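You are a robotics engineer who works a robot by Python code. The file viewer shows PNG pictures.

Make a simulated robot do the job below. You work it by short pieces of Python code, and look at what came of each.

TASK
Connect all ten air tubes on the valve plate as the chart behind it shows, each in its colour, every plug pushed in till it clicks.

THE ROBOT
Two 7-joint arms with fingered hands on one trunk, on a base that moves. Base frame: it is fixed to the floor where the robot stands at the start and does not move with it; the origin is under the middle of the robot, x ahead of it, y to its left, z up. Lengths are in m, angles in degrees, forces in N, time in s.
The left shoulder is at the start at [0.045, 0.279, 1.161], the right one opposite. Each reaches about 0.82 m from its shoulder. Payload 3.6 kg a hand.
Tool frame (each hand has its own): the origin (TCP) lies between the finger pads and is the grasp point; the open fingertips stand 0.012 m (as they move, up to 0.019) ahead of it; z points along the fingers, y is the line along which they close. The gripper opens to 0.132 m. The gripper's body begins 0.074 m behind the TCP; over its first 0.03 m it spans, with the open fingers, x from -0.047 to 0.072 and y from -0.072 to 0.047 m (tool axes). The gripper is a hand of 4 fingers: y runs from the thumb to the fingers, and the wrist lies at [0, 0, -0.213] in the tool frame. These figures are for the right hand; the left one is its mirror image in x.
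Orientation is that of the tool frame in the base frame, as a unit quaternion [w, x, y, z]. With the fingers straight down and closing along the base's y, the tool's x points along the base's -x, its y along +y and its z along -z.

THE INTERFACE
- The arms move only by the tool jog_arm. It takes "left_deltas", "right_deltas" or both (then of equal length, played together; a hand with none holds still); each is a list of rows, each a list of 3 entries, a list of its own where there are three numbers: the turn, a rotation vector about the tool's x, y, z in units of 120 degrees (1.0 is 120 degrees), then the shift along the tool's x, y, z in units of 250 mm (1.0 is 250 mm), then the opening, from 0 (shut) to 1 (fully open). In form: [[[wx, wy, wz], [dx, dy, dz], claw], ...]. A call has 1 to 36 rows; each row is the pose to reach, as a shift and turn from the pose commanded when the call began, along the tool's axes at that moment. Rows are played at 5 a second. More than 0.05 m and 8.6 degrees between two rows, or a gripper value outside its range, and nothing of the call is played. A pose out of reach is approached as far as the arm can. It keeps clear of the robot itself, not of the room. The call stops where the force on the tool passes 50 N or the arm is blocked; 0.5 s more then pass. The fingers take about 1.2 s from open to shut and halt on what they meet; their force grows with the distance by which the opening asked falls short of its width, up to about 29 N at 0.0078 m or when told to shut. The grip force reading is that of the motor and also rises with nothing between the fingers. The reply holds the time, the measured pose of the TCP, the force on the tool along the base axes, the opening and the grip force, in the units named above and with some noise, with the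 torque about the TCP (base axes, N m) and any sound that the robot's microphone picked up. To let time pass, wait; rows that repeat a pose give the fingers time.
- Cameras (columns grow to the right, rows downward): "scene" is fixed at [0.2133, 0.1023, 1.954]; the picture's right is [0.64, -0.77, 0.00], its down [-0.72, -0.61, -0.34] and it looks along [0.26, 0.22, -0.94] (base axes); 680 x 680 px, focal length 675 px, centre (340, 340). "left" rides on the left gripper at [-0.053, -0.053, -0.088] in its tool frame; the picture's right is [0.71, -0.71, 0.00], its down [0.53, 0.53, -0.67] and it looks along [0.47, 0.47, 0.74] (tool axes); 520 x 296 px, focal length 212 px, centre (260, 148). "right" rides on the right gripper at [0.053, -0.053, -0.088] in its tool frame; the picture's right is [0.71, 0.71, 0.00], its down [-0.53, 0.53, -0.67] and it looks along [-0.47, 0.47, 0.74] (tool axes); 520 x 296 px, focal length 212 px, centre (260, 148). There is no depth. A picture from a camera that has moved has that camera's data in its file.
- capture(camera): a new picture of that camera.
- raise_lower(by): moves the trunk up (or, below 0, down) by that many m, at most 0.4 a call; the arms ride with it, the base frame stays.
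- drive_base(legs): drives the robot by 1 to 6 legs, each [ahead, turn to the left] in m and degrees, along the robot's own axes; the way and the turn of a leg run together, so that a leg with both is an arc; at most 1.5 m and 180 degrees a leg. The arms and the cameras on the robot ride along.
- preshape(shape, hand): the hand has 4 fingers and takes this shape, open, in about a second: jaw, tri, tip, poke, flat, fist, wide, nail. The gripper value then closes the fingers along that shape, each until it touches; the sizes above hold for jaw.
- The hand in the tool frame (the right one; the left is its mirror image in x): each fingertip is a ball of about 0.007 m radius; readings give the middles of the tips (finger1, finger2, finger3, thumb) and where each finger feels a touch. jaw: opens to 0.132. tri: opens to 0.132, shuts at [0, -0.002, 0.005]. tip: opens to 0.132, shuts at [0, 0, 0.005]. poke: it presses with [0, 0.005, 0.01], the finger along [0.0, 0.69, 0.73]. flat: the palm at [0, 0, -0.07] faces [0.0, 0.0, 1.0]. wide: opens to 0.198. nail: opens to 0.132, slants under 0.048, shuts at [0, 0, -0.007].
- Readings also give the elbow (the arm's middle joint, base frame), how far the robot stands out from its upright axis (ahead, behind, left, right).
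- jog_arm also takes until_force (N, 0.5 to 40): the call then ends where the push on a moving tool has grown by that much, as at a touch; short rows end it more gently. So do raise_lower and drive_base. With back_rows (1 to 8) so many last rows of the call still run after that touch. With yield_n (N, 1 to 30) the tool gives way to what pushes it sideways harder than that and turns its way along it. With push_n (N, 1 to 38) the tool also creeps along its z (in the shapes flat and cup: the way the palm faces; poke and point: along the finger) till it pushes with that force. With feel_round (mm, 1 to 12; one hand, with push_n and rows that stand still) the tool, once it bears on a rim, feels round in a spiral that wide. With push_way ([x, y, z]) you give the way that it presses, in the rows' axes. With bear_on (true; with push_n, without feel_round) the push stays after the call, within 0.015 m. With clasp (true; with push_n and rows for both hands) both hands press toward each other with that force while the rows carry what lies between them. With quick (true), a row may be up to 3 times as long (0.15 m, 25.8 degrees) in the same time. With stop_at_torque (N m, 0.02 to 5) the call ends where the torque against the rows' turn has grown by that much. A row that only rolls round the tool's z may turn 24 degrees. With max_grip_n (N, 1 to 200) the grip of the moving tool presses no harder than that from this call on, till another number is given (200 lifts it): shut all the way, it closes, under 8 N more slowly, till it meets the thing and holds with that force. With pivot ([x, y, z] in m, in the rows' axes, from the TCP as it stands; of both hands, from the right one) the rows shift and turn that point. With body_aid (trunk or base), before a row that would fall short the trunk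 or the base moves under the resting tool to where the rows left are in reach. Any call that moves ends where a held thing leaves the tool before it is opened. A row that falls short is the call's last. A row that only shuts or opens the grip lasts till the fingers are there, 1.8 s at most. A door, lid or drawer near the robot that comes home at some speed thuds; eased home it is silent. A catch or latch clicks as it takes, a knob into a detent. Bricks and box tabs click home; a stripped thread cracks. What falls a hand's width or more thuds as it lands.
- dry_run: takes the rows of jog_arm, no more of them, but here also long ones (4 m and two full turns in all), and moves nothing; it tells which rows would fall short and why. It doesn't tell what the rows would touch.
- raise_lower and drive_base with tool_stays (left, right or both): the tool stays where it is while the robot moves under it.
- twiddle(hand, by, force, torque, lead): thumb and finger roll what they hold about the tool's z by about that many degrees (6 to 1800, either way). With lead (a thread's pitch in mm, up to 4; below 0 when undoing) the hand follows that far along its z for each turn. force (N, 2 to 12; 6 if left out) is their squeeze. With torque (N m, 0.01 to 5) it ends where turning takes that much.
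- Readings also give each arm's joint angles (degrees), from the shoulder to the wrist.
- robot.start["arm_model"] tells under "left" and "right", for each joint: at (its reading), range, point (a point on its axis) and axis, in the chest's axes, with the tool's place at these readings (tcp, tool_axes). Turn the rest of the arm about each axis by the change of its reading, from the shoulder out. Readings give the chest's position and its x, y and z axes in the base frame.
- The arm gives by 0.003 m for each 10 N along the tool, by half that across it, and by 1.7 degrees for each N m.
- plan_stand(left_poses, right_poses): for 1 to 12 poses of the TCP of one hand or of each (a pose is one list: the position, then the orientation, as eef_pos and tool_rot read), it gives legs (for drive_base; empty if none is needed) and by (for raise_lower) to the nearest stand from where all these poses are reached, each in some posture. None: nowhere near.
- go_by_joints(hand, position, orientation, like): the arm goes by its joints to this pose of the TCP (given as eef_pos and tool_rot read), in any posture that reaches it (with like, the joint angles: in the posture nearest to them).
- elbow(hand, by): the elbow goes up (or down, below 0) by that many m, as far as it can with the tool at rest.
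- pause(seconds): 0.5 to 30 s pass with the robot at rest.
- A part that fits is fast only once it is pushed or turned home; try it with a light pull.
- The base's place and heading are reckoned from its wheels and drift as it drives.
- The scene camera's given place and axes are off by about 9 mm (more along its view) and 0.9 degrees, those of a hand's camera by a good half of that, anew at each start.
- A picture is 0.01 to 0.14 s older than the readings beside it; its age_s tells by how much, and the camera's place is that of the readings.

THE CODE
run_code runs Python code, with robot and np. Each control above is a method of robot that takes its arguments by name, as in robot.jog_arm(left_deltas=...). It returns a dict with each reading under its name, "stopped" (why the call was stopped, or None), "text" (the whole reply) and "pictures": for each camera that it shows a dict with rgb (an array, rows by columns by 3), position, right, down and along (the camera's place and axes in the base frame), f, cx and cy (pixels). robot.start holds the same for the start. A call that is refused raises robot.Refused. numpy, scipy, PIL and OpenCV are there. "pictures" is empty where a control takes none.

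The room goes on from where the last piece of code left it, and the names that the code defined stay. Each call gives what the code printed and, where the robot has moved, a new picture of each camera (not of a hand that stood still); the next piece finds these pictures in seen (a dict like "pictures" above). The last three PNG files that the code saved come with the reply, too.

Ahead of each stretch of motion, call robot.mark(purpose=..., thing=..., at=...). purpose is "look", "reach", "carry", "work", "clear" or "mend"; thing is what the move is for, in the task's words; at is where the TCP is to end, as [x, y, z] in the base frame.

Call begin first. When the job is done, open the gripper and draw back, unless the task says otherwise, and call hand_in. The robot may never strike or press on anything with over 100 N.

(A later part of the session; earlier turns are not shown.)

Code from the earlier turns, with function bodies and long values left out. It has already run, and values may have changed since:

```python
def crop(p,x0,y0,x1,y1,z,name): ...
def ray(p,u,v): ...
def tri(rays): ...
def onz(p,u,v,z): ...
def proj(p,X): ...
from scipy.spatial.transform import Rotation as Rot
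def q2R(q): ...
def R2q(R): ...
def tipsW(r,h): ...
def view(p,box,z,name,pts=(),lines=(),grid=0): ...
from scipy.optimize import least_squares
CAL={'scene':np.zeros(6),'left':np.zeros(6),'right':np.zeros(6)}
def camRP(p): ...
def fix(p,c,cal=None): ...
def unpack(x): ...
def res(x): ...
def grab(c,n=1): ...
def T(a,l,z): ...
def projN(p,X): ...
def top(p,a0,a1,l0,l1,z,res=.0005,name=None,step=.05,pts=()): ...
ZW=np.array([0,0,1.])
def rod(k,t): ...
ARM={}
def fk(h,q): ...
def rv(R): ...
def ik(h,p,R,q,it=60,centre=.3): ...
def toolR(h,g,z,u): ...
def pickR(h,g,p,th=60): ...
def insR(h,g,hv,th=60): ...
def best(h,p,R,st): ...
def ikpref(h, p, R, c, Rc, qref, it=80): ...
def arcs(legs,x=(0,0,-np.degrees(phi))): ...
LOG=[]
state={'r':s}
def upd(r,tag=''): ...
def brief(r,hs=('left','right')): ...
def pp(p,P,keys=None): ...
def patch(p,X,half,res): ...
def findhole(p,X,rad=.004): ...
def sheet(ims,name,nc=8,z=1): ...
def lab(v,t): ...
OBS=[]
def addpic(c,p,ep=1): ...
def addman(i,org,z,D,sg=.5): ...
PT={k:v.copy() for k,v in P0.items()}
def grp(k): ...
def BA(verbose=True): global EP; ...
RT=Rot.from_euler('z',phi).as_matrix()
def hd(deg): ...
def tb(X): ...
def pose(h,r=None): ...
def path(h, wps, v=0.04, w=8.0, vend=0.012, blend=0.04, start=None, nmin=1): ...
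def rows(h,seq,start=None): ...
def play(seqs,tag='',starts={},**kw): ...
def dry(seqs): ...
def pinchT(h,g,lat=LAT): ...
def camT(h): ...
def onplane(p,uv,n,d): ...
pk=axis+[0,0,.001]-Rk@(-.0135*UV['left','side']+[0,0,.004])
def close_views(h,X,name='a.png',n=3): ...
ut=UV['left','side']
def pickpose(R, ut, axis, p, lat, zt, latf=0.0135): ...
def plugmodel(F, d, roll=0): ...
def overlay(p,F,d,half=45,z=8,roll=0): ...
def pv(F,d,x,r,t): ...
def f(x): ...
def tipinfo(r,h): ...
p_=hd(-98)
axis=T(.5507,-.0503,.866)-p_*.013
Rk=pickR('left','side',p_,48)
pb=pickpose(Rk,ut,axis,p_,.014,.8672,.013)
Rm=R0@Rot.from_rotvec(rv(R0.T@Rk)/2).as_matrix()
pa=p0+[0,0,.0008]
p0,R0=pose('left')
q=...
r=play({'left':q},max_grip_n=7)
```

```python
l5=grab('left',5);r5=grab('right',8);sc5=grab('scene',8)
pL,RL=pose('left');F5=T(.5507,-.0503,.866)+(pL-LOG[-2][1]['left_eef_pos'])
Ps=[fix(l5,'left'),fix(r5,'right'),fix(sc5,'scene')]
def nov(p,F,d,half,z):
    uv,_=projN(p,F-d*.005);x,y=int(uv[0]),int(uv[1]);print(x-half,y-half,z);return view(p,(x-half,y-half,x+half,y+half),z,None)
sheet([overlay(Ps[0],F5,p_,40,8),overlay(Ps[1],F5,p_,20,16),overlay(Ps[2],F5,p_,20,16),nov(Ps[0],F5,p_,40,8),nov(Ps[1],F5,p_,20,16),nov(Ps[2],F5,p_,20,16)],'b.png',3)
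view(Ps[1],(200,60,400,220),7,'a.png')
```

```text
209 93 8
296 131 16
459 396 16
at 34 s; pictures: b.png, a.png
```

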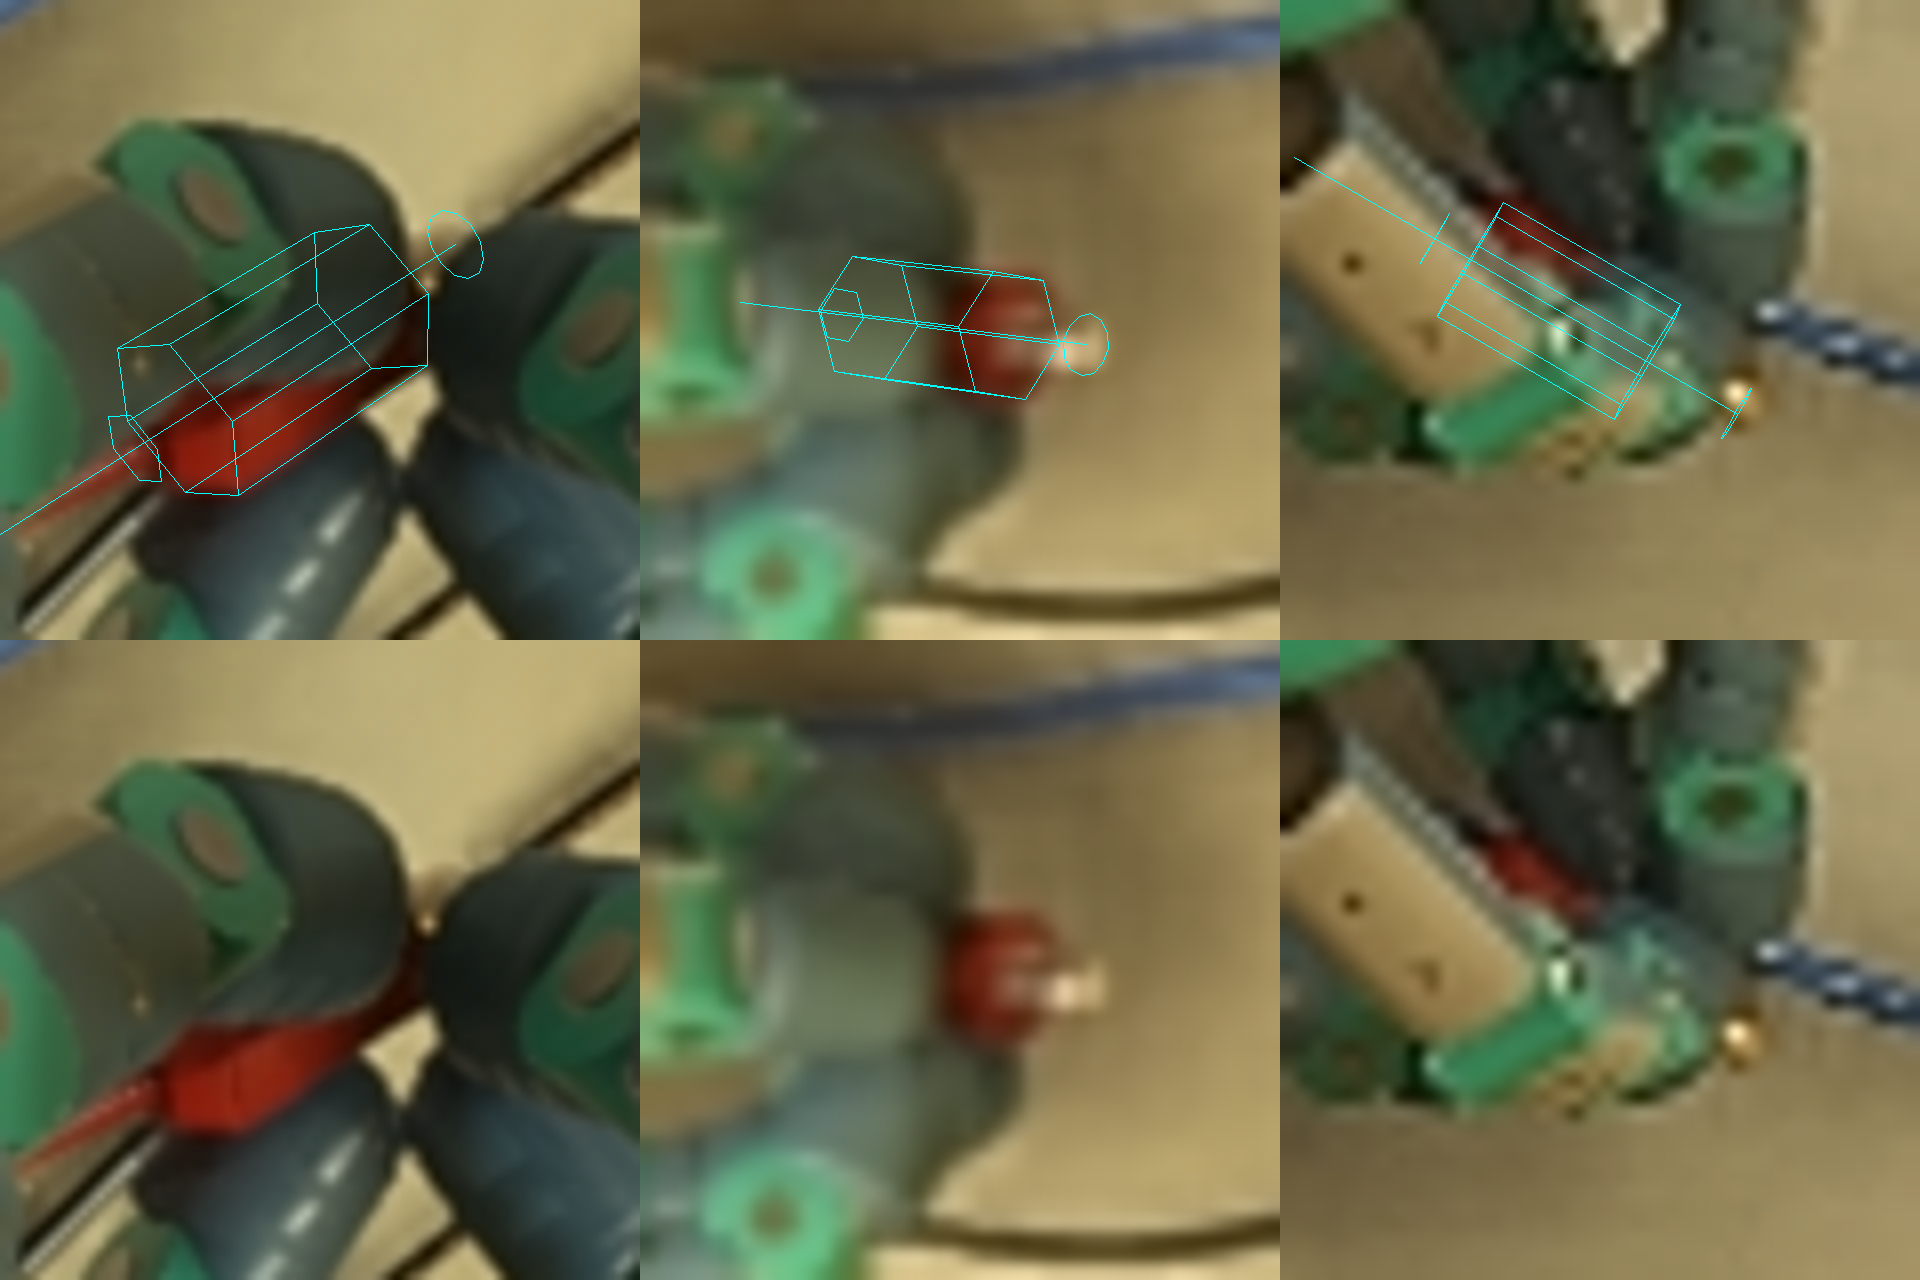

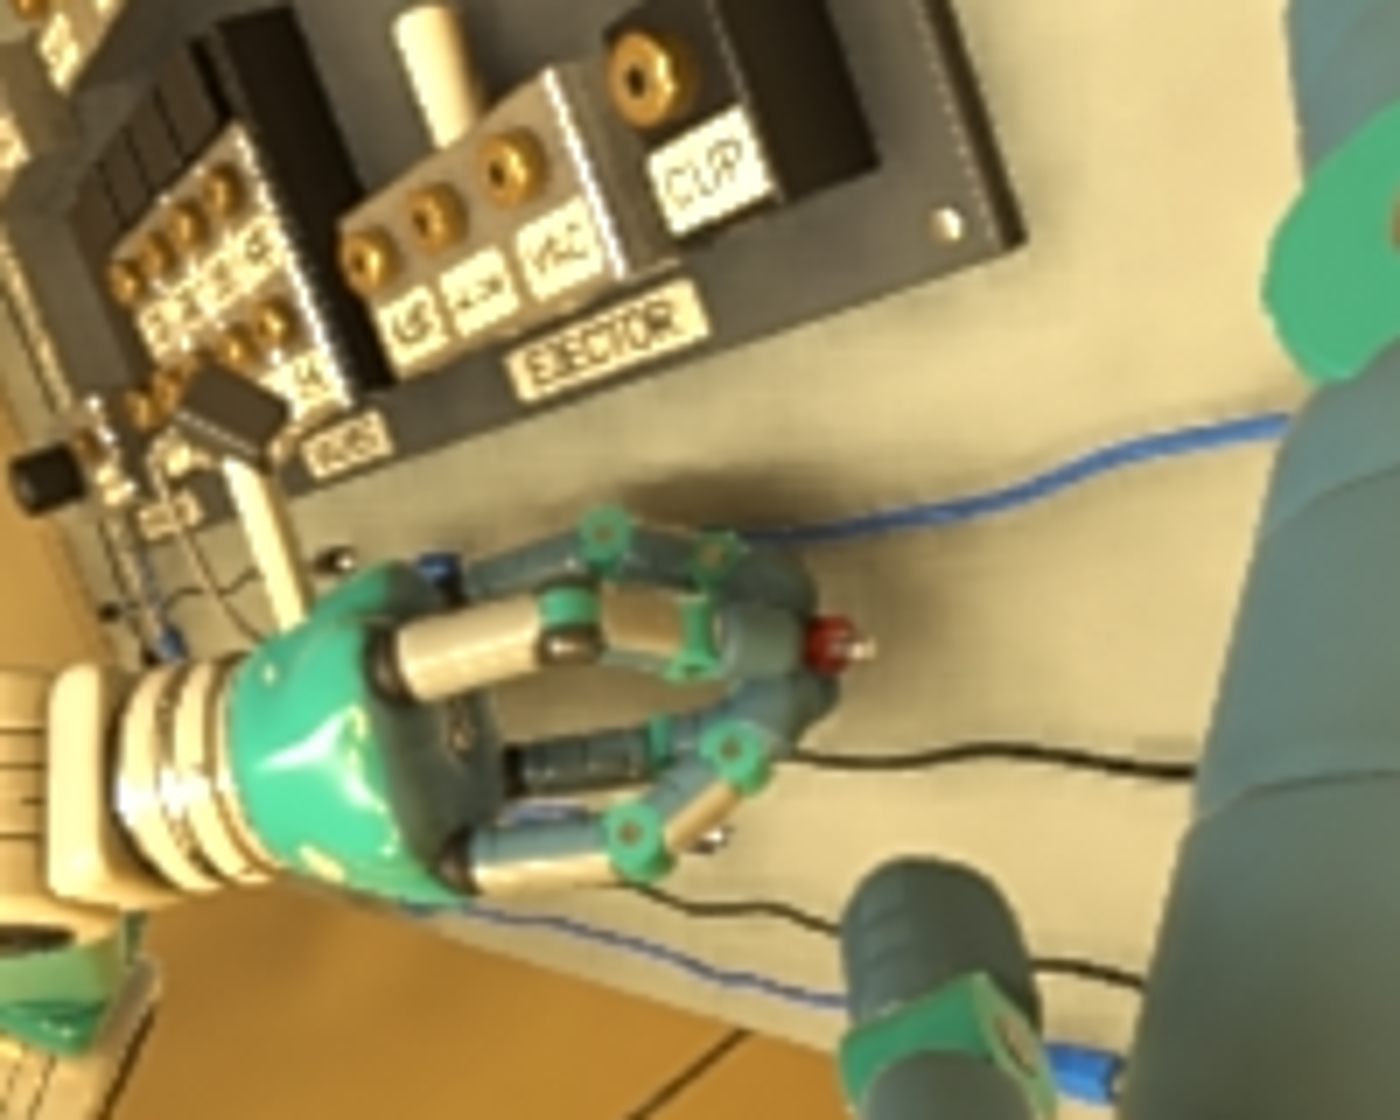

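```python
HOLD={}
F5b=F5+hd(0)*.0006+p_*.0004
HOLD['left']=dict(F=RL.T@(F5b-pL),d=RL.T@p_,ut=ut);print(HOLD['left'],'u,z',HOLD['left']['F']@ut,HOLD['left']['F'][2])
def inspose(h,X,hdeg,gap):
    # tool pose with the pin's tip 'gap' above X, plug upright, hand leaning towards hdeg
    Hh=HOLD[h];d=Hh['d'];e=-(ZW-d*(ZW@d));e/=np.linalg.norm(e);hv=hd(hdeg)
    R=np.stack([-ZW,hv,np.cross(-ZW,hv)],1)@np.stack([d,e,np.cross(d,e)],1).T
    return np.array(X)+[0,0,gap]-R@(Hh['F']+d*.010),R
def midR(A,B,t): return A@Rot.from_rotvec(rv(A.T@B)*t).as_matrix()
def simarm(h,seq,every=3):
    r=state['r'];c=np.array(r['chest position']);Rc=np.array(r['chest axes']).T;q=np.array(r[h+'_joint angles'])
    for i,(p,R,w) in enumerate(seq):
        q,e,P=ikpref(h,p,R,c,Rc,q,25)
        if i%every==0 or i==len(seq)-1:print(i,q.round(),round(e,4),'elb',tb(P[3]).round(2),'wr',tb(P[5]).round(2))
pe,Re=inspose('left',PT['REG'],205,.03);print(tb(PT['REG']),tb(pe))
q=path('left',[(pL+T(0,.02,.06),midR(RL,Re,.15),None),(T(.62,.25,1.0),midR(RL,Re,.7),None),(pe+T(0,-.02,.04),Re,None),(pe,Re,None)],v=.035);print(len(q));dry({'left':q});simarm('left',q)
```

```text
{'F': array([-0.0042,  0.0045,  0.0161]), 'd': array([ 0.4768, -0.4721,  0.7414]), 'ut': array([ 0.7071, -0.7071,  0.    ])} u,z -0.006156733666536858 0.016147383208033175
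[0.6794 0.4055 0.9061] [0.6655 0.3988 0.9539]
17
every row is in reach
left fingertips at the last pose, as now bent (base frame): [[0.534, 0.578, 0.957], [0.521, 0.591, 0.958], [0.515, 0.579, 0.951], [0.521, 0.571, 0.95]]
0 [  44.    9.  -57.   89. -117.   62.   11.] 0.0 elb [0.46 0.37 1.05] wr [0.57 0.11 1.09]
3 [  52.   16.  -55.  100. -119.   82.   10.] 0.0 elb [0.49 0.4  1.1 ] wr [0.57 0.13 1.17]
6 [  53.   25.  -53.  110. -123.   97.   -1.] 0.0 elb [0.49 0.45 1.11] wr [0.57 0.18 1.19]
9 [  50.   34.  -51.  118. -133.  107.  -16.] 0.0 elb [0.48 0.5  1.12] wr [0.55 0.23 1.2 ]
12 [  42.   44.  -50.  124. -152.  106.  -39.] 0.0 elb [0.44 0.55 1.12] wr [0.54 0.29 1.17]
15 [  34.   51.  -52.  122. -164.   95.  -47.] 0.0025 elb [0.4  0.59 1.11] wr [0.54 0.33 1.12]
16 [  35.   52.  -54.  121. -164.   93.  -45.] 0.0031 elb [0.4  0.59 1.12] wr [0.54 0.34 1.11]
at 34 s; pictures: scene
```

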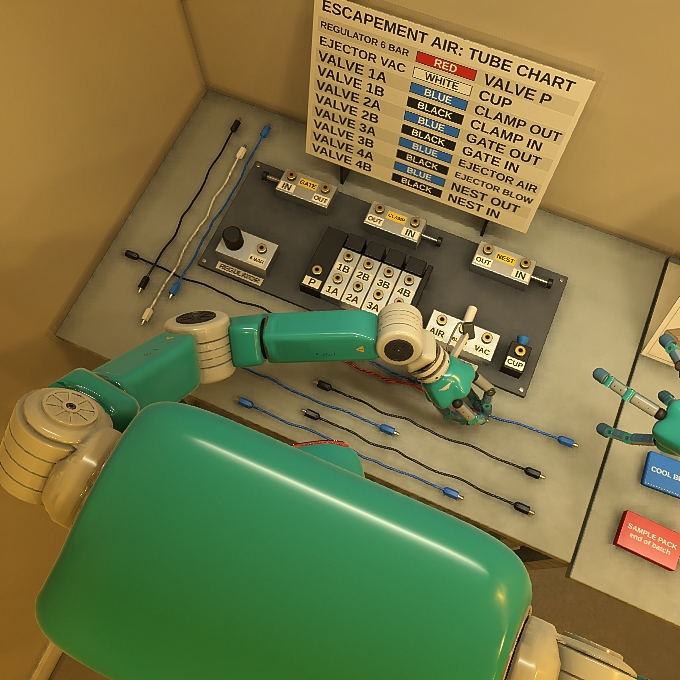

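```python
def selfmotion(h,p,R,q0=None,n=14,step=.14,show=True):
    r=state['r'];c=np.array(r['chest position']);Rc=np.array(r['chest axes']).T;pp_=Rc.T@(p-c);RR=Rc.T@R;lo,hi=ARM[h]['rng'].T
    def solve(q):
        for k in range(25):
            x,Rr,P,A=fk(h,q);e=np.r_[pp_-x,.2*rv(RR@Rr.T)];J=np.vstack([np.cross(A,x-P).T,.2*A.T])
            if np.linalg.norm(e)<1e-5:break
            dq=J.T@np.linalg.solve(J@J.T+1e-6*np.eye(6),e);q=q+dq*min(1,.3/np.abs(dq).max())
        return q,P,J
    q,P,J=solve(np.radians(q0 if q0 is not None else r[h+'_joint angles']));out=[]
    for sg in(-1,1):
        qq=q.copy();JJ=J;last=np.linalg.svd(J)[2][-1]*sg;o=[]
        for i in range(n):
            v=np.linalg.svd(JJ)[2][-1];v*=np.sign(v@last);last=v;qq,PP,JJ=solve(qq+v*step);o.append((np.degrees(qq),tb(Rc@PP[3]+c),np.degrees(np.minimum(qq-lo,hi-qq)).min()))
        out=o[::-1] if sg<0 else out+o
    if show:
        for a,b,m in out[::2]:print('  ',a.round(),b.round(3),round(m))
    return out
for hdg in(205,190,175):
    print(hdg);selfmotion('left',*inspose('left',PT['REG'],hdg,0),q0=[35,52,-54,121,-150,93,-45],n=8,step=.2)
print(tb(PT['cornerFL']),tb(PT['knob']))
```

```text
205
   [   7.   11.  -14.  116. -195.   87.  -96.] [0.286 0.428 0.966] -31
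   [  11.   23.  -23.  117. -188.   90.  -82.] [0.307 0.488 0.988] -24
   [  16.   35.  -33.  117. -180.   91.  -68.] [0.334 0.537 1.022] -16
   [  24.   44.  -45.  117. -173.   91.  -55.] [0.365 0.572 1.065] -9
   [  40.   54.  -66.  118. -165.   87.  -37.] [0.412 0.595 1.135] -1
   [  52.   57.  -80.  118. -160.   84.  -26.] [0.441 0.594 1.18 ] 4
   [  64.   58.  -96.  118. -157.   80.  -16.] [0.468 0.582 1.223] 7
   [  76.   55. -111.  118. -154.   75.   -5.] [0.493 0.559 1.265] 10
190
   [   4.   17.  -11.  119. -181.   81. -108.] [0.27  0.463 0.971] -17
   [   7.   30.  -20.  119. -176.   80.  -93.] [0.288 0.524 1.   ] -12
   [  13.   42.  -31.  120. -171.   79.  -78.] [0.313 0.572 1.04 ] -7
   [  21.   52.  -44.  120. -168.   76.  -65.] [0.343 0.604 1.086] -4
   [  37.   62.  -65.  121. -165.   72.  -47.] [0.388 0.623 1.155] -1
   [  50.   64.  -81.  121. -164.   69.  -36.] [0.416 0.621 1.196] 0
   [  62.   65.  -97.  121. -164.   67.  -26.] [0.442 0.61  1.235] 0
   [  75.   62. -112.  121. -164.   64.  -15.] [0.468 0.59  1.271] 0
175
   [   3.   25.   -9.  119. -164.   74. -119.] [0.263 0.507 0.986] 0
   [   6.   38.  -19.  119. -161.   69. -104.] [0.278 0.564 1.023] 3
   [  11.   50.  -30.  119. -159.   65.  -90.] [0.301 0.606 1.068] 5
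   [  19.   60.  -43.  120. -160.   60.  -77.] [0.328 0.631 1.115] 4
   [  36.   68.  -65.  121. -162.   55.  -59.] [0.367 0.644 1.178] 2
   [  48.   71.  -80.  121. -165.   52.  -48.] [0.392 0.642 1.214] -1
   [  60.   71.  -96.  121. -168.   50.  -38.] [0.416 0.632 1.246] -4
   [  72.   69. -111.  121. -172.   49.  -27.] [0.439 0.616 1.277] -8
[0.4022 0.6769 0.8605] [0.6651 0.4498 0.9461]
at 34 s; pictures: none, as the robot has not moved
```

```python
for hdg in(220,235):
    print(hdg);selfmotion('left',*inspose('left',PT['REG'],hdg,0),q0=[60,52,-90,121,-150,93,-25],n=6,step=.2)
HD=215
pe,Re=inspose('left',PT['REG'],HD,.03)
q=path('left',[(pL+T(0,.02,.06),midR(RL,Re,.15),None),(T(.63,.25,.995),midR(RL,Re,.7),None),(pe+T(0,-.02,.035),Re,None),(pe,Re,None)],v=.035);print(len(q))
d1=robot.dry_run(left_deltas=rows('left',q+[(inspose('left',PT['REG'],HD,-.012)[0],Re,.009)]));print(d1['text'])
if d1['text'].startswith('every row'):
    robot.mark(purpose='carry',thing='red tube plug to regulator 6 bar',at=[float(x) for x in inspose('left',PT['REG'],HD,-.01)[0]])
    r=play({'left':q});brief(r,['left']);tipinfo(r,'left');print(tb(pe))
    close_views('left',PT['REG']+[0,0,.02])
```

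```text
220
   [  27.   36.  -44.  112. -177.  103.  -47.] [0.386 0.534 1.048] -13
   [  36.   43.  -57.  112. -168.  101.  -34.] [0.416 0.556 1.091] -4
   [  47.   48.  -70.  112. -160.   98.  -23.] [0.446 0.564 1.137] 4
   [  64.   51.  -92.  112. -149.   91.   -8.] [0.486 0.555 1.206] 15
   [  76.   49. -106.  112. -144.   84.    2.] [0.509 0.533 1.251] 20
   [  87.   45. -121.  112. -138.   77.   11.] [0.528 0.499 1.293] 26
235
   [  90.   38. -123.  104. -123.   77.   19.] [0.542 0.46  1.3  ] 24
   [  80.   43. -109.  104. -130.   87.   12.] [0.528 0.496 1.259] 28
   [  69.   45.  -94.  104. -138.   95.    4.] [0.509 0.52  1.214] 20
   [  53.   43.  -73.  104. -151.  105.  -10.] [0.474 0.534 1.146] 10
   [  43.   39.  -61.  104. -162.  109.  -21.] [0.448 0.528 1.101] 2
   [  35.   33.  -49.  104. -173.  112.  -32.] [0.421 0.511 1.061] -9
17
every row is in reach
left fingertips at the last pose, as now bent (base frame): [[0.536, 0.578, 0.915], [0.521, 0.589, 0.916], [0.517, 0.577, 0.909], [0.525, 0.57, 0.908]]
  > left_touch: [[-0.0109, 0.0045, 0.0097], [-0.0038, 0.0116, 0.0088], -, -]
  > left joints allow a turn about the tool's z of: [200.0, -210.0]
t 38.1 stopped None
left tcp [0.6678 0.3959 0.9567] F [-0.61    0.3973 -0.4   ] w 0.0129 g 7.3 q [62.6, 55.6, -85.8, 118.8, -149.8, 91.7, -14.8] elb [0.475 0.574 1.213]
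  tips [[-0.0127, -0.0001, 0.0049], [-0.0004, 0.0131, 0.0055], [0.0067, 0.0004, 0.0019], [0.0004, -0.0081, 0.0018]] touch [[-0.0109, 0.0045, 0.0097], [-0.0038, 0.0116, 0.0088], None, None] tq [-0.0287  0.0088  0.01  ] meanF None
[[0.6811, 0.3942, 0.9591], [0.6715, 0.4094, 0.9589], [0.6633, 0.3988, 0.9523], [0.6683, 0.3895, 0.9514]]
[0.6669 0.3965 0.9539]
at 38 s; pictures: scene, left, a.png
```

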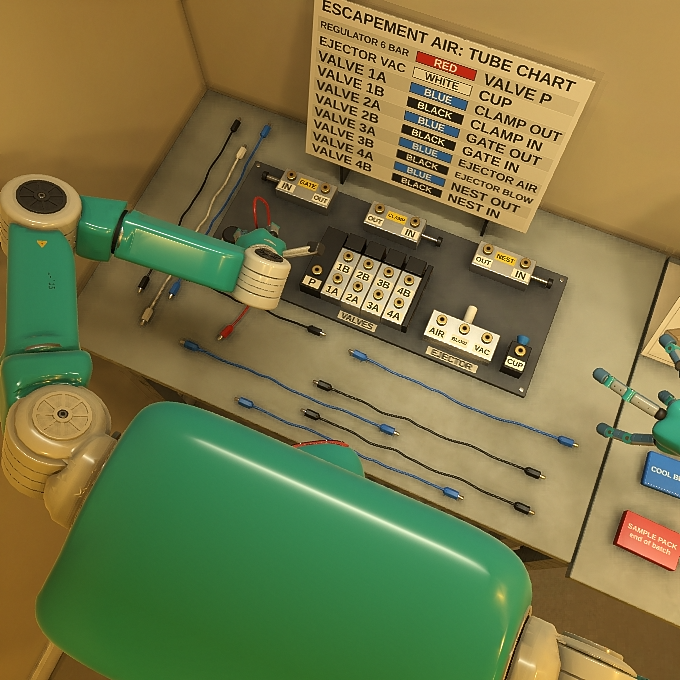

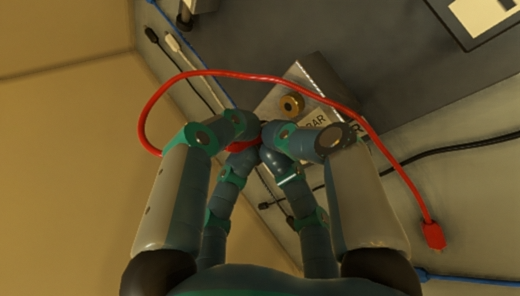

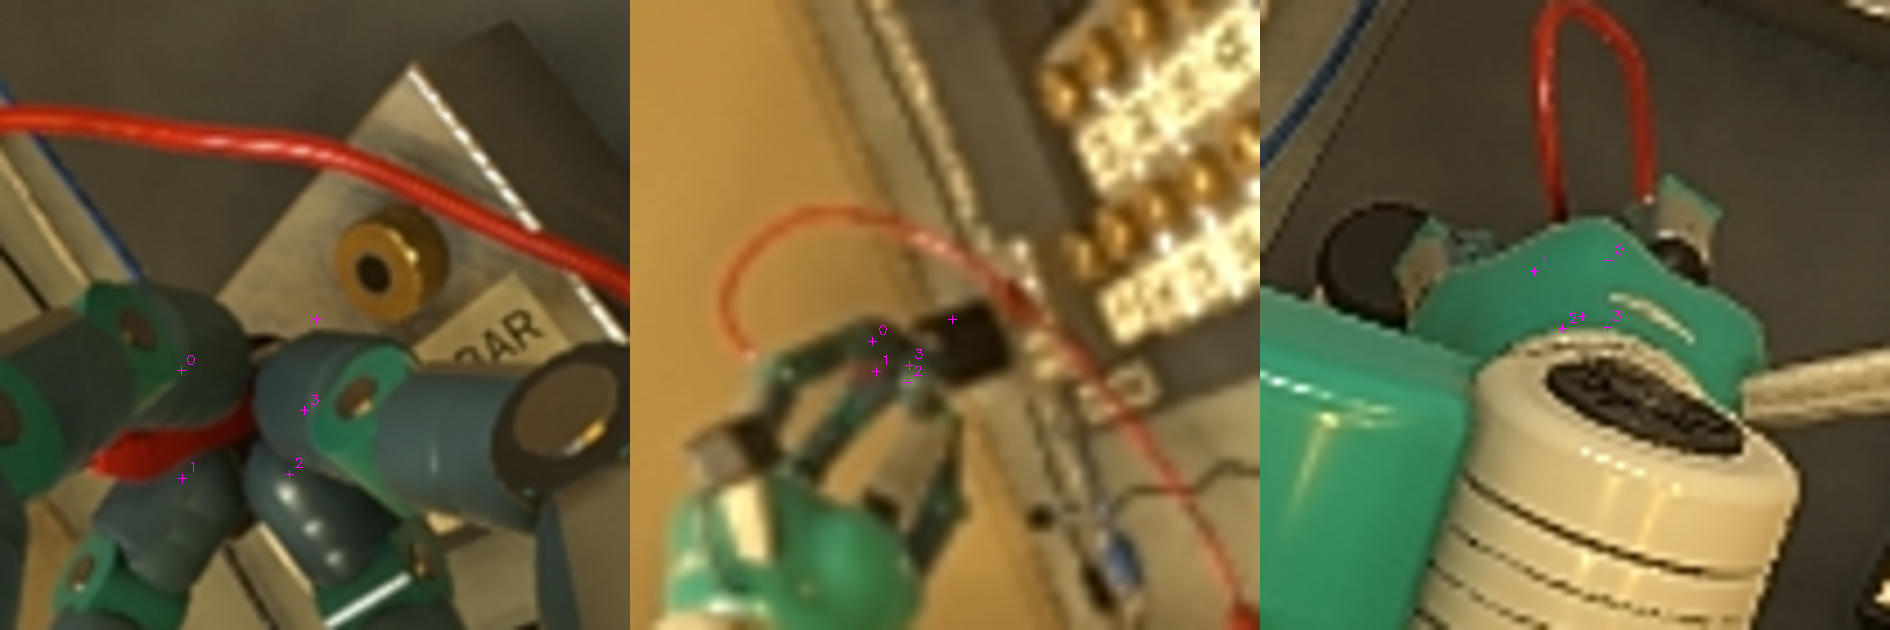

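```python
def held(h,r=None):
    p0,R0=pose(h,r);return p0+R0@HOLD[h]['F'],R0@HOLD[h]['d']
l6=grab('left',6);r6=grab('right',8);sc6=grab('scene',4);st6=state['r']
Ps=[fix(l6,'left'),fix(r6,'right')];F,d=held('left')
def bright(a,g=.6): return (255*(a/255.)**g).astype(np.uint8)
def plugmodel(F,d,roll=0,e=None):
    if e is None:e=np.cross(d,ZW);e=e if np.linalg.norm(e)>.2 else np.cross(d,hd(0))
    e=e-d*(e@d);e=e/np.linalg.norm(e);g=np.cross(e,d)
    ring=lambda x,r,n:[F+d*x+r*(np.cos(t+roll)*e+np.sin(t+roll)*g) for t in np.linspace(0,2*np.pi,n+1)]
    L=[ring(0,.0069,6),ring(-.02,.0069,6),ring(-.025,.003,6),ring(.008,.0025,12)]
    L+=[[a,b] for a,b in zip(L[0][:6],L[1][:6])];return L+[[F+d*.01,F-d*.04]]
def ovl(p,box,z,F,d,e=None,g=.6,X=None):
    q=dict(p);q['rgb']=bright(np.asarray(p['rgb']),g);L=plugmodel(F,d,0,e) if F is not None else []
    if X is not None:L=L+[[X+r_*hd(t) for t in range(0,361,20)] for r_ in(.003,.008)]
    return view(q,box,z,None,lines=[projN(p,np.array(l))[0] for l in L])
wL=pose('left')[1]@np.cross(ZW,ut)
uv=proj(Ps[1],F).astype(int);bx=(uv[0]-25,uv[1]-20,uv[0]+25,uv[1]+20);print(bx)
sheet([ovl(Ps[0],(210,85,310,165),9,F,d,wL,X=PT['REG']),ovl(Ps[0],(210,85,310,165),9,None,d),ovl(Ps[1],bx,18,F,d,wL,X=PT['REG']),ovl(Ps[1],bx,18,None,d)],'a.png',2)
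```

```text
(np.int64(174), np.int64(107), np.int64(224), np.int64(147))
at 38 s; pictures: a.png
```

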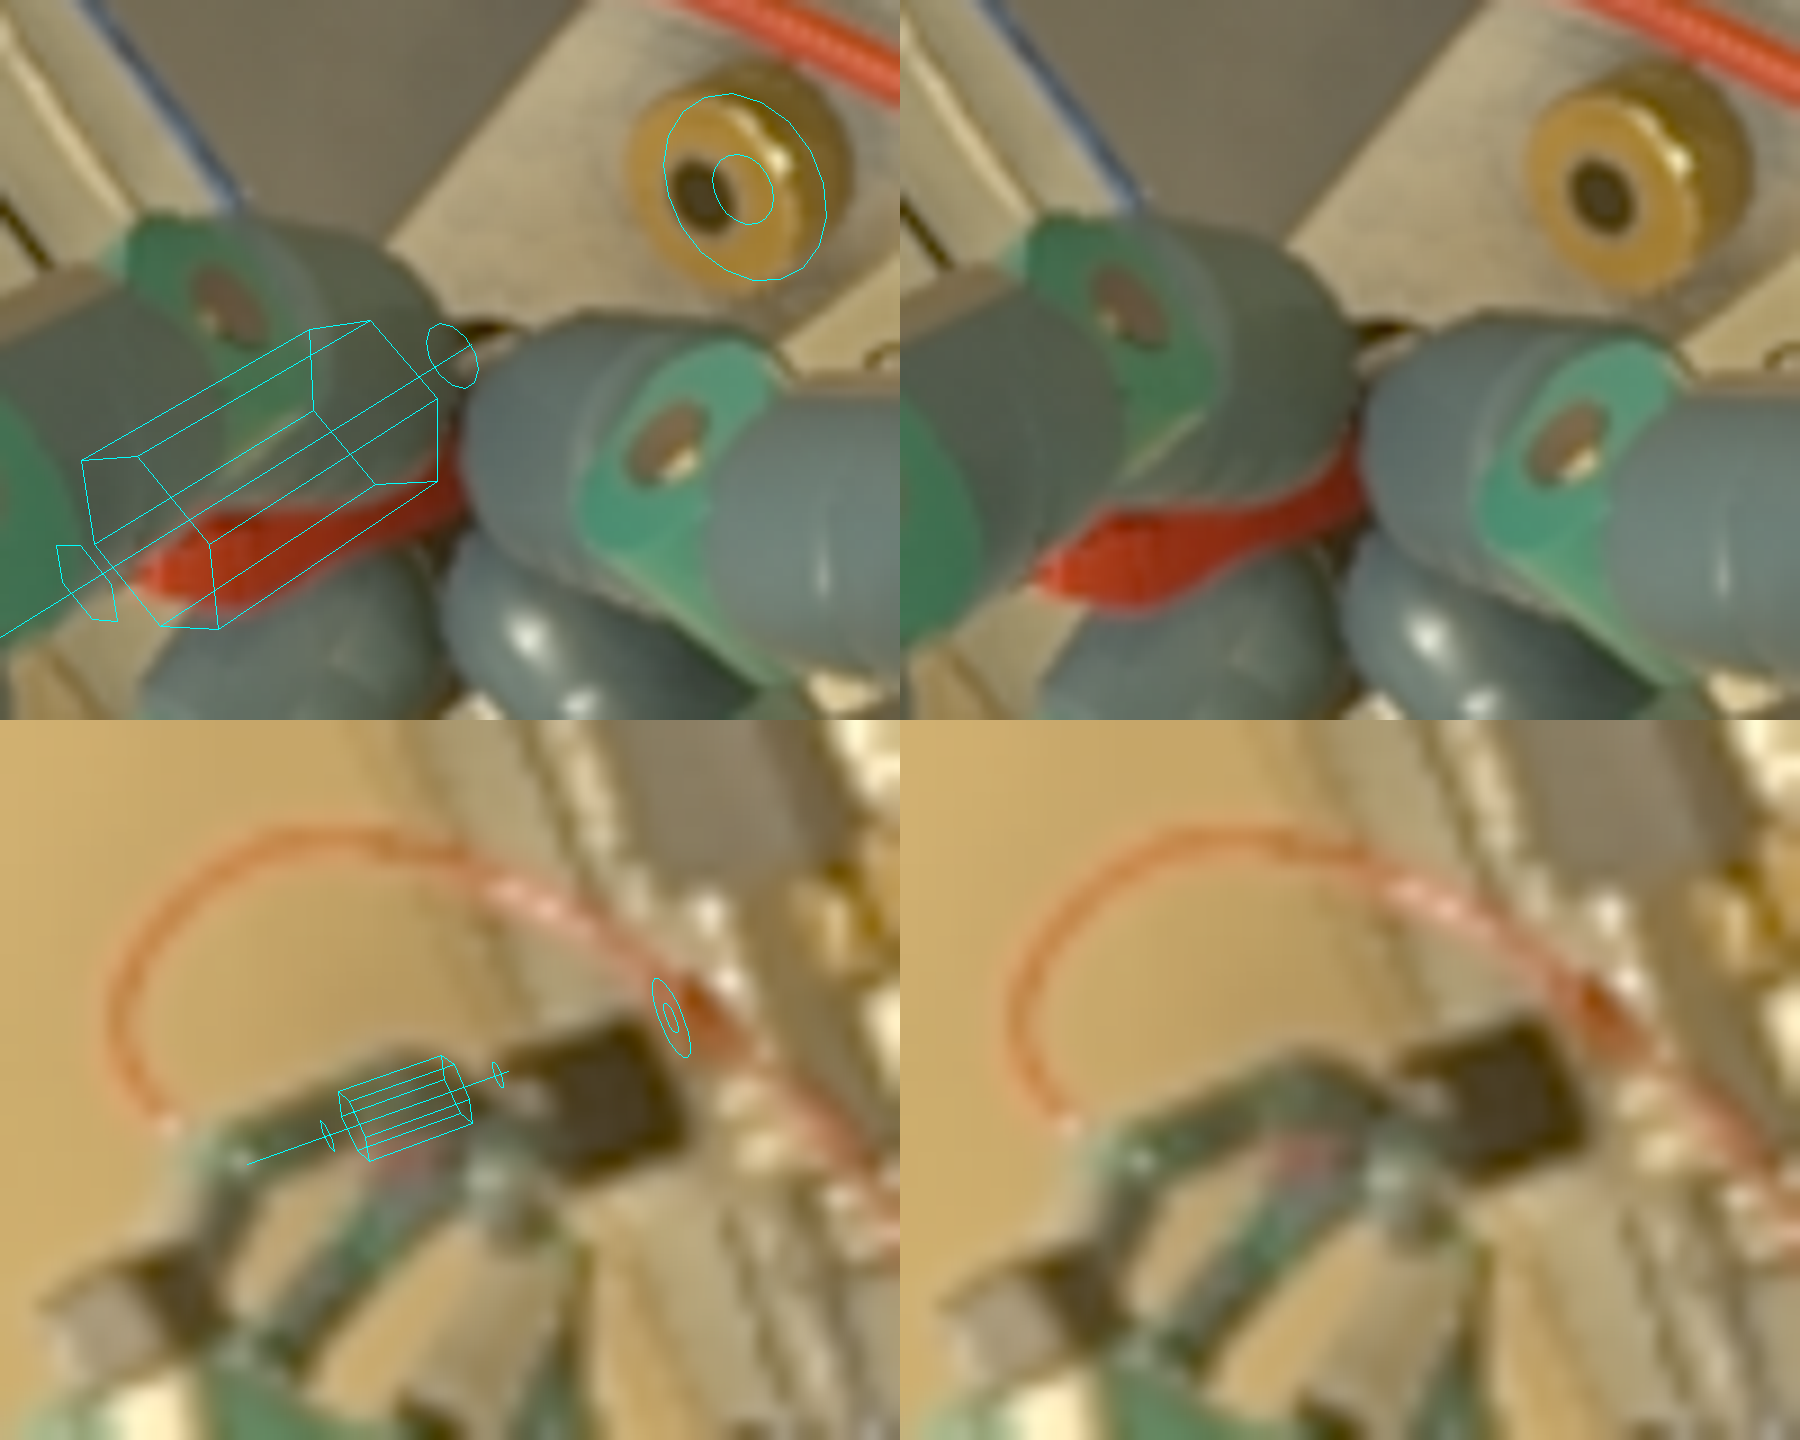

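```python
i=addpic('left',l6);uv,q_,v,dd_=findhole(Ps[0],PT['REG'],.008);print(uv,dd_,(210+704/9,85+197/9));OBS.append((i,'REG',uv,.3));sd=BA();print(tb(PT['REG']),sd['REG'])
p0,R0=pose('left');pe,Re=inspose('left',PT['REG'],HD,.016)
q=[(p0+(pe-p0)*.5,Re,0),(pe,Re,0),(pe,Re,0),(pe,Re,0)]
r=play({'left':q},max_grip_n=9);brief(r,['left']);tipinfo(r,'left')
def look(h,X,name='a.png'):
    o='right' if h=='left' else 'left';a=grab(h,5);b=grab(o,6);Ps=[fix(a,h),fix(b,o)];F,d=held(h);w=pose(h)[1]@np.cross(ZW,HOLD[h]['ut'])
    ims=[ovl(Ps[0],(210,85,310,175),8,F,d,w,X=X),ovl(Ps[0],(210,85,310,175),8,None,d)];uv,z=projN(Ps[1],F);uv=uv.astype(int)
    if z>0 and 0<uv[0]<520 and 0<uv[1]<296:
        bx=(uv[0]-25,uv[1]-20,uv[0]+25,uv[1]+20);print('box',[int(x) for x in bx]);ims+=[ovl(Ps[1],bx,16,F,d,w,X=X),ovl(Ps[1],bx,16,None,d)]
    sheet(ims,name,2);return a,b
l7,r7=look('left',PT['REG'])
```

```text
[288.0424 106.9494] [0.0018 0.004  0.    ] (288.22222222222223, 106.88888888888889)
cost 47.7 n 135 H {'valve': (np.float64(0.9062), np.float64(0.0009)), 'cyl': (np.float64(0.9054), np.float64(0.0013)), 'plug': (np.float64(0.8668), np.float64(0.0008))} EP [ 0.0001 -0.0048  0.014 ]
scene [ 0.0039 -0.0025 -0.0052  0.0036 -0.0285 -0.0099] sd [0.0033 0.0029 0.0019 0.0028 0.0032 0.0019]
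left [-0.0002  0.0006 -0.0031  0.0126 -0.0084 -0.0055] sd [0.001  0.001  0.0009 0.0038 0.004  0.0027]
right [ 0.0018  0.0009  0.0085 -0.0007  0.0018 -0.0031] sd [0.0009 0.0008 0.0009 0.002  0.0018 0.0025]
  res 1 tip [-13.4596  20.3151]
[0.6805 0.4078 0.9062] [0.0007 0.0014 0.001 ]
  > left_mean force: [0.17, 0.0, -0.12]
  > left_touch: [[-0.0111, 0.004, 0.01], [-0.0038, 0.0122, 0.0096], -, -]
  > right_mean force: [0.12, -0.12, -0.07]
  > left joints allow a turn about the tool's z of: [200.0, -200.0]
t 39.2 stopped None
left tcp [0.6682 0.3993 0.9393] F [-0.125  -0.0661  0.9   ] w 0.0123 g 8.9 q [61.3, 54.6, -87.0, 116.8, -152.1, 90.7, -14.5] elb [0.475 0.575 1.205]
  tips [[-0.0127, -0.0001, 0.0049], [-0.0004, 0.0131, 0.0055], [0.0055, -0.0005, 0.001], [-0.0006, -0.0071, 0.0029]] touch [[-0.0111, 0.004, 0.01], [-0.0038, 0.0122, 0.0096], None, None] tq [-0.0198  0.0375 -0.01  ] meanF [ 0.1625 -0.0501 -0.12  ]
[[0.6814, 0.3976, 0.9417], [0.6718, 0.4128, 0.9418], [0.6641, 0.4008, 0.9357], [0.6701, 0.3941, 0.934]]
box [179, 105, 229, 145]
at 42 s; pictures: scene, left, a.png
```

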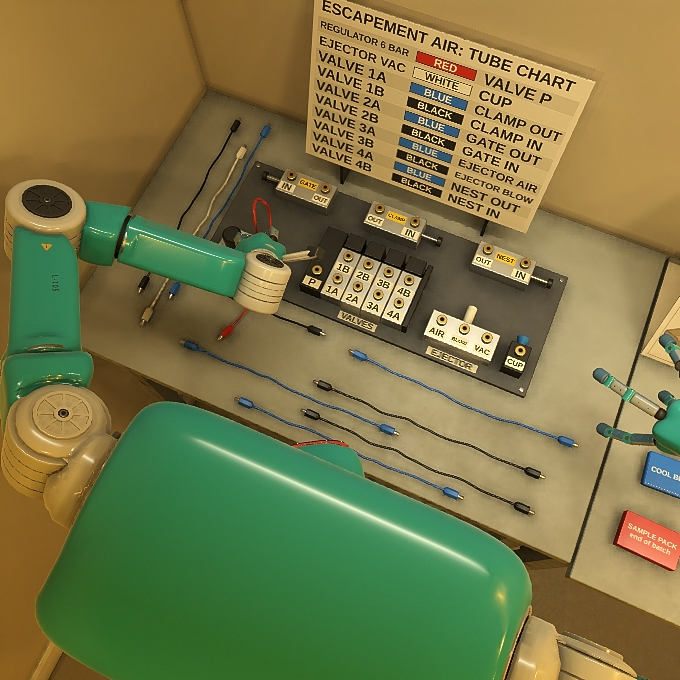

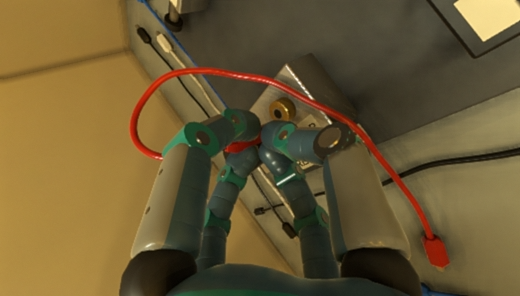

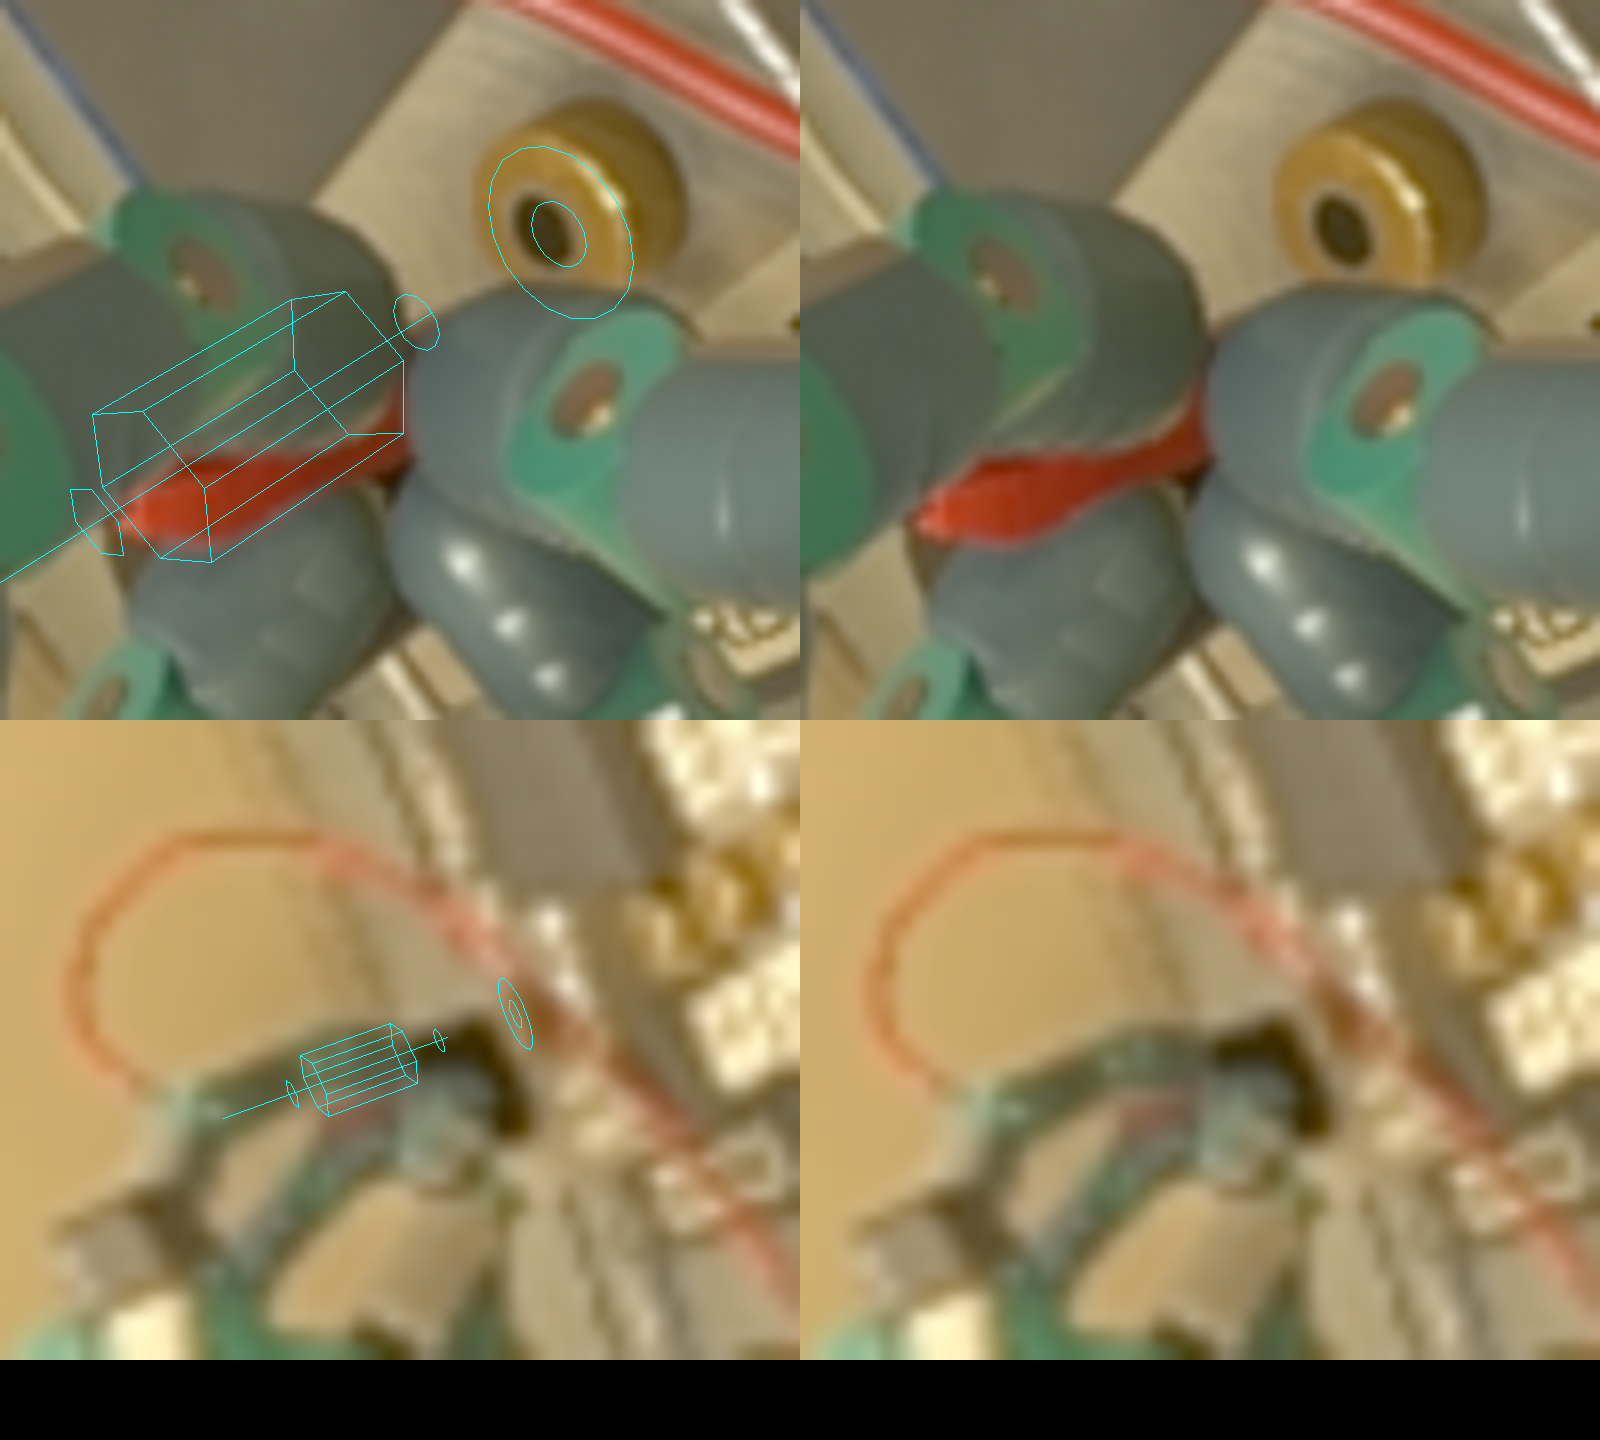

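```python
i=addpic('left',l7);uv,q_,v,dd_=findhole(fix(l7,'left'),PT['REG'],.006);print(uv,(210+543/8,85+230/8));OBS.append((i,'REG',np.array([210+543/8,85+230/8]),.3));sd=BA(False);print(tb(PT['REG']),CAL['left'])
cL=camT('left');wt=np.cross(ZW,ut)
def inhand(x):
    t=np.radians(x[0]);d=np.cos(t)*ut+np.sin(t)*ZW;n=np.sin(t)*ut-np.cos(t)*ZW
    return x[1]*ut+x[2]*ZW+x[3]*wt,d,n
def vtx(x,a,r,t):
    F,d,n=inhand(x);t=np.radians(t);return F+d*a+r*(np.cos(t)*far+np.sin(t)*n)
far=-wt*np.sign(cL['position']@wt)
def linedist(p,a,b):v=(b-a)/np.linalg.norm(b-a);return (p-a)[0]*v[1]-(p-a)[1]*v[0]
def fitA(A,B):
    def f(x):
        a=proj(cL,vtx(x,-.02,.0069,60));b=proj(cL,vtx(x,0,.0069,60));return np.r_[(a-A)/.4,linedist(np.array(B),a,b)/.4,(x[3]+.0002)/.0003]
    o=least_squares(f,[45,-.006,.016,0],x_scale=[1,.001,.001,.001]);return o.x
x7=fitA((210+220/8,85+547/8),(210+405/8,85+457/8));x6=fitA((210+240/9,85+613/9),(210+460/9,85+505/9));x5=fitA((209+240/8,93+(1132-640)/8),(209+415/8,93+(1015-640)/8));print(x5,x6,x7)
def ovlT(p,box,z,x,h='left',g=.6):
    q=camT(h);q['rgb']=p['rgb'];F,d,n=inhand(x);return ovl(q,box,z,F,d,wt,g)
sheet([ovlT(l5,(150,85,310,185),6,x5),ovlT(l6,(150,85,310,185),6,x6),ovlT(l7,(150,85,310,185),6,x7),ovl(fix(l7,'left'),(215,105,285,160),11,None,None,g=.45)],'a.png',2)
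for x in(x5,x6,x7):
    F,d,n=inhand(x);print([np.linalg.norm(np.cross(np.array(t)-F,d)).round(4) for t in r['left_fingertips']],[((np.array(t)-F)@d).round(4) for t in r['left_fingertips']])
```

```text
[277.8548 113.7304] (277.875, 113.75)
[0.6808 0.4077 0.9064] [ 0.0004  0.0006 -0.0031  0.0128 -0.0102 -0.0057]
[47.0739 -0.0032  0.0156 -0.0002] [38.0799 -0.0018  0.015  -0.0002] [37.7101 -0.0012  0.0147 -0.0002]
[np.float64(0.0094), np.float64(0.0094), np.float64(0.0158), np.float64(0.0153)] [np.float64(-0.0117), np.float64(-0.0117), np.float64(-0.0056), np.float64(-0.004)]
[np.float64(0.0095), np.float64(0.0096), np.float64(0.0152), np.float64(0.0145)] [np.float64(-0.0119), np.float64(-0.012), np.float64(-0.0039), np.float64(-0.0025)]
[np.float64(0.0094), np.float64(0.0094), np.float64(0.0147), np.float64(0.0139)] [np.float64(-0.0121), np.float64(-0.0123), np.float64(-0.0041), np.float64(-0.0027)]
at 42 s; pictures: a.png
```

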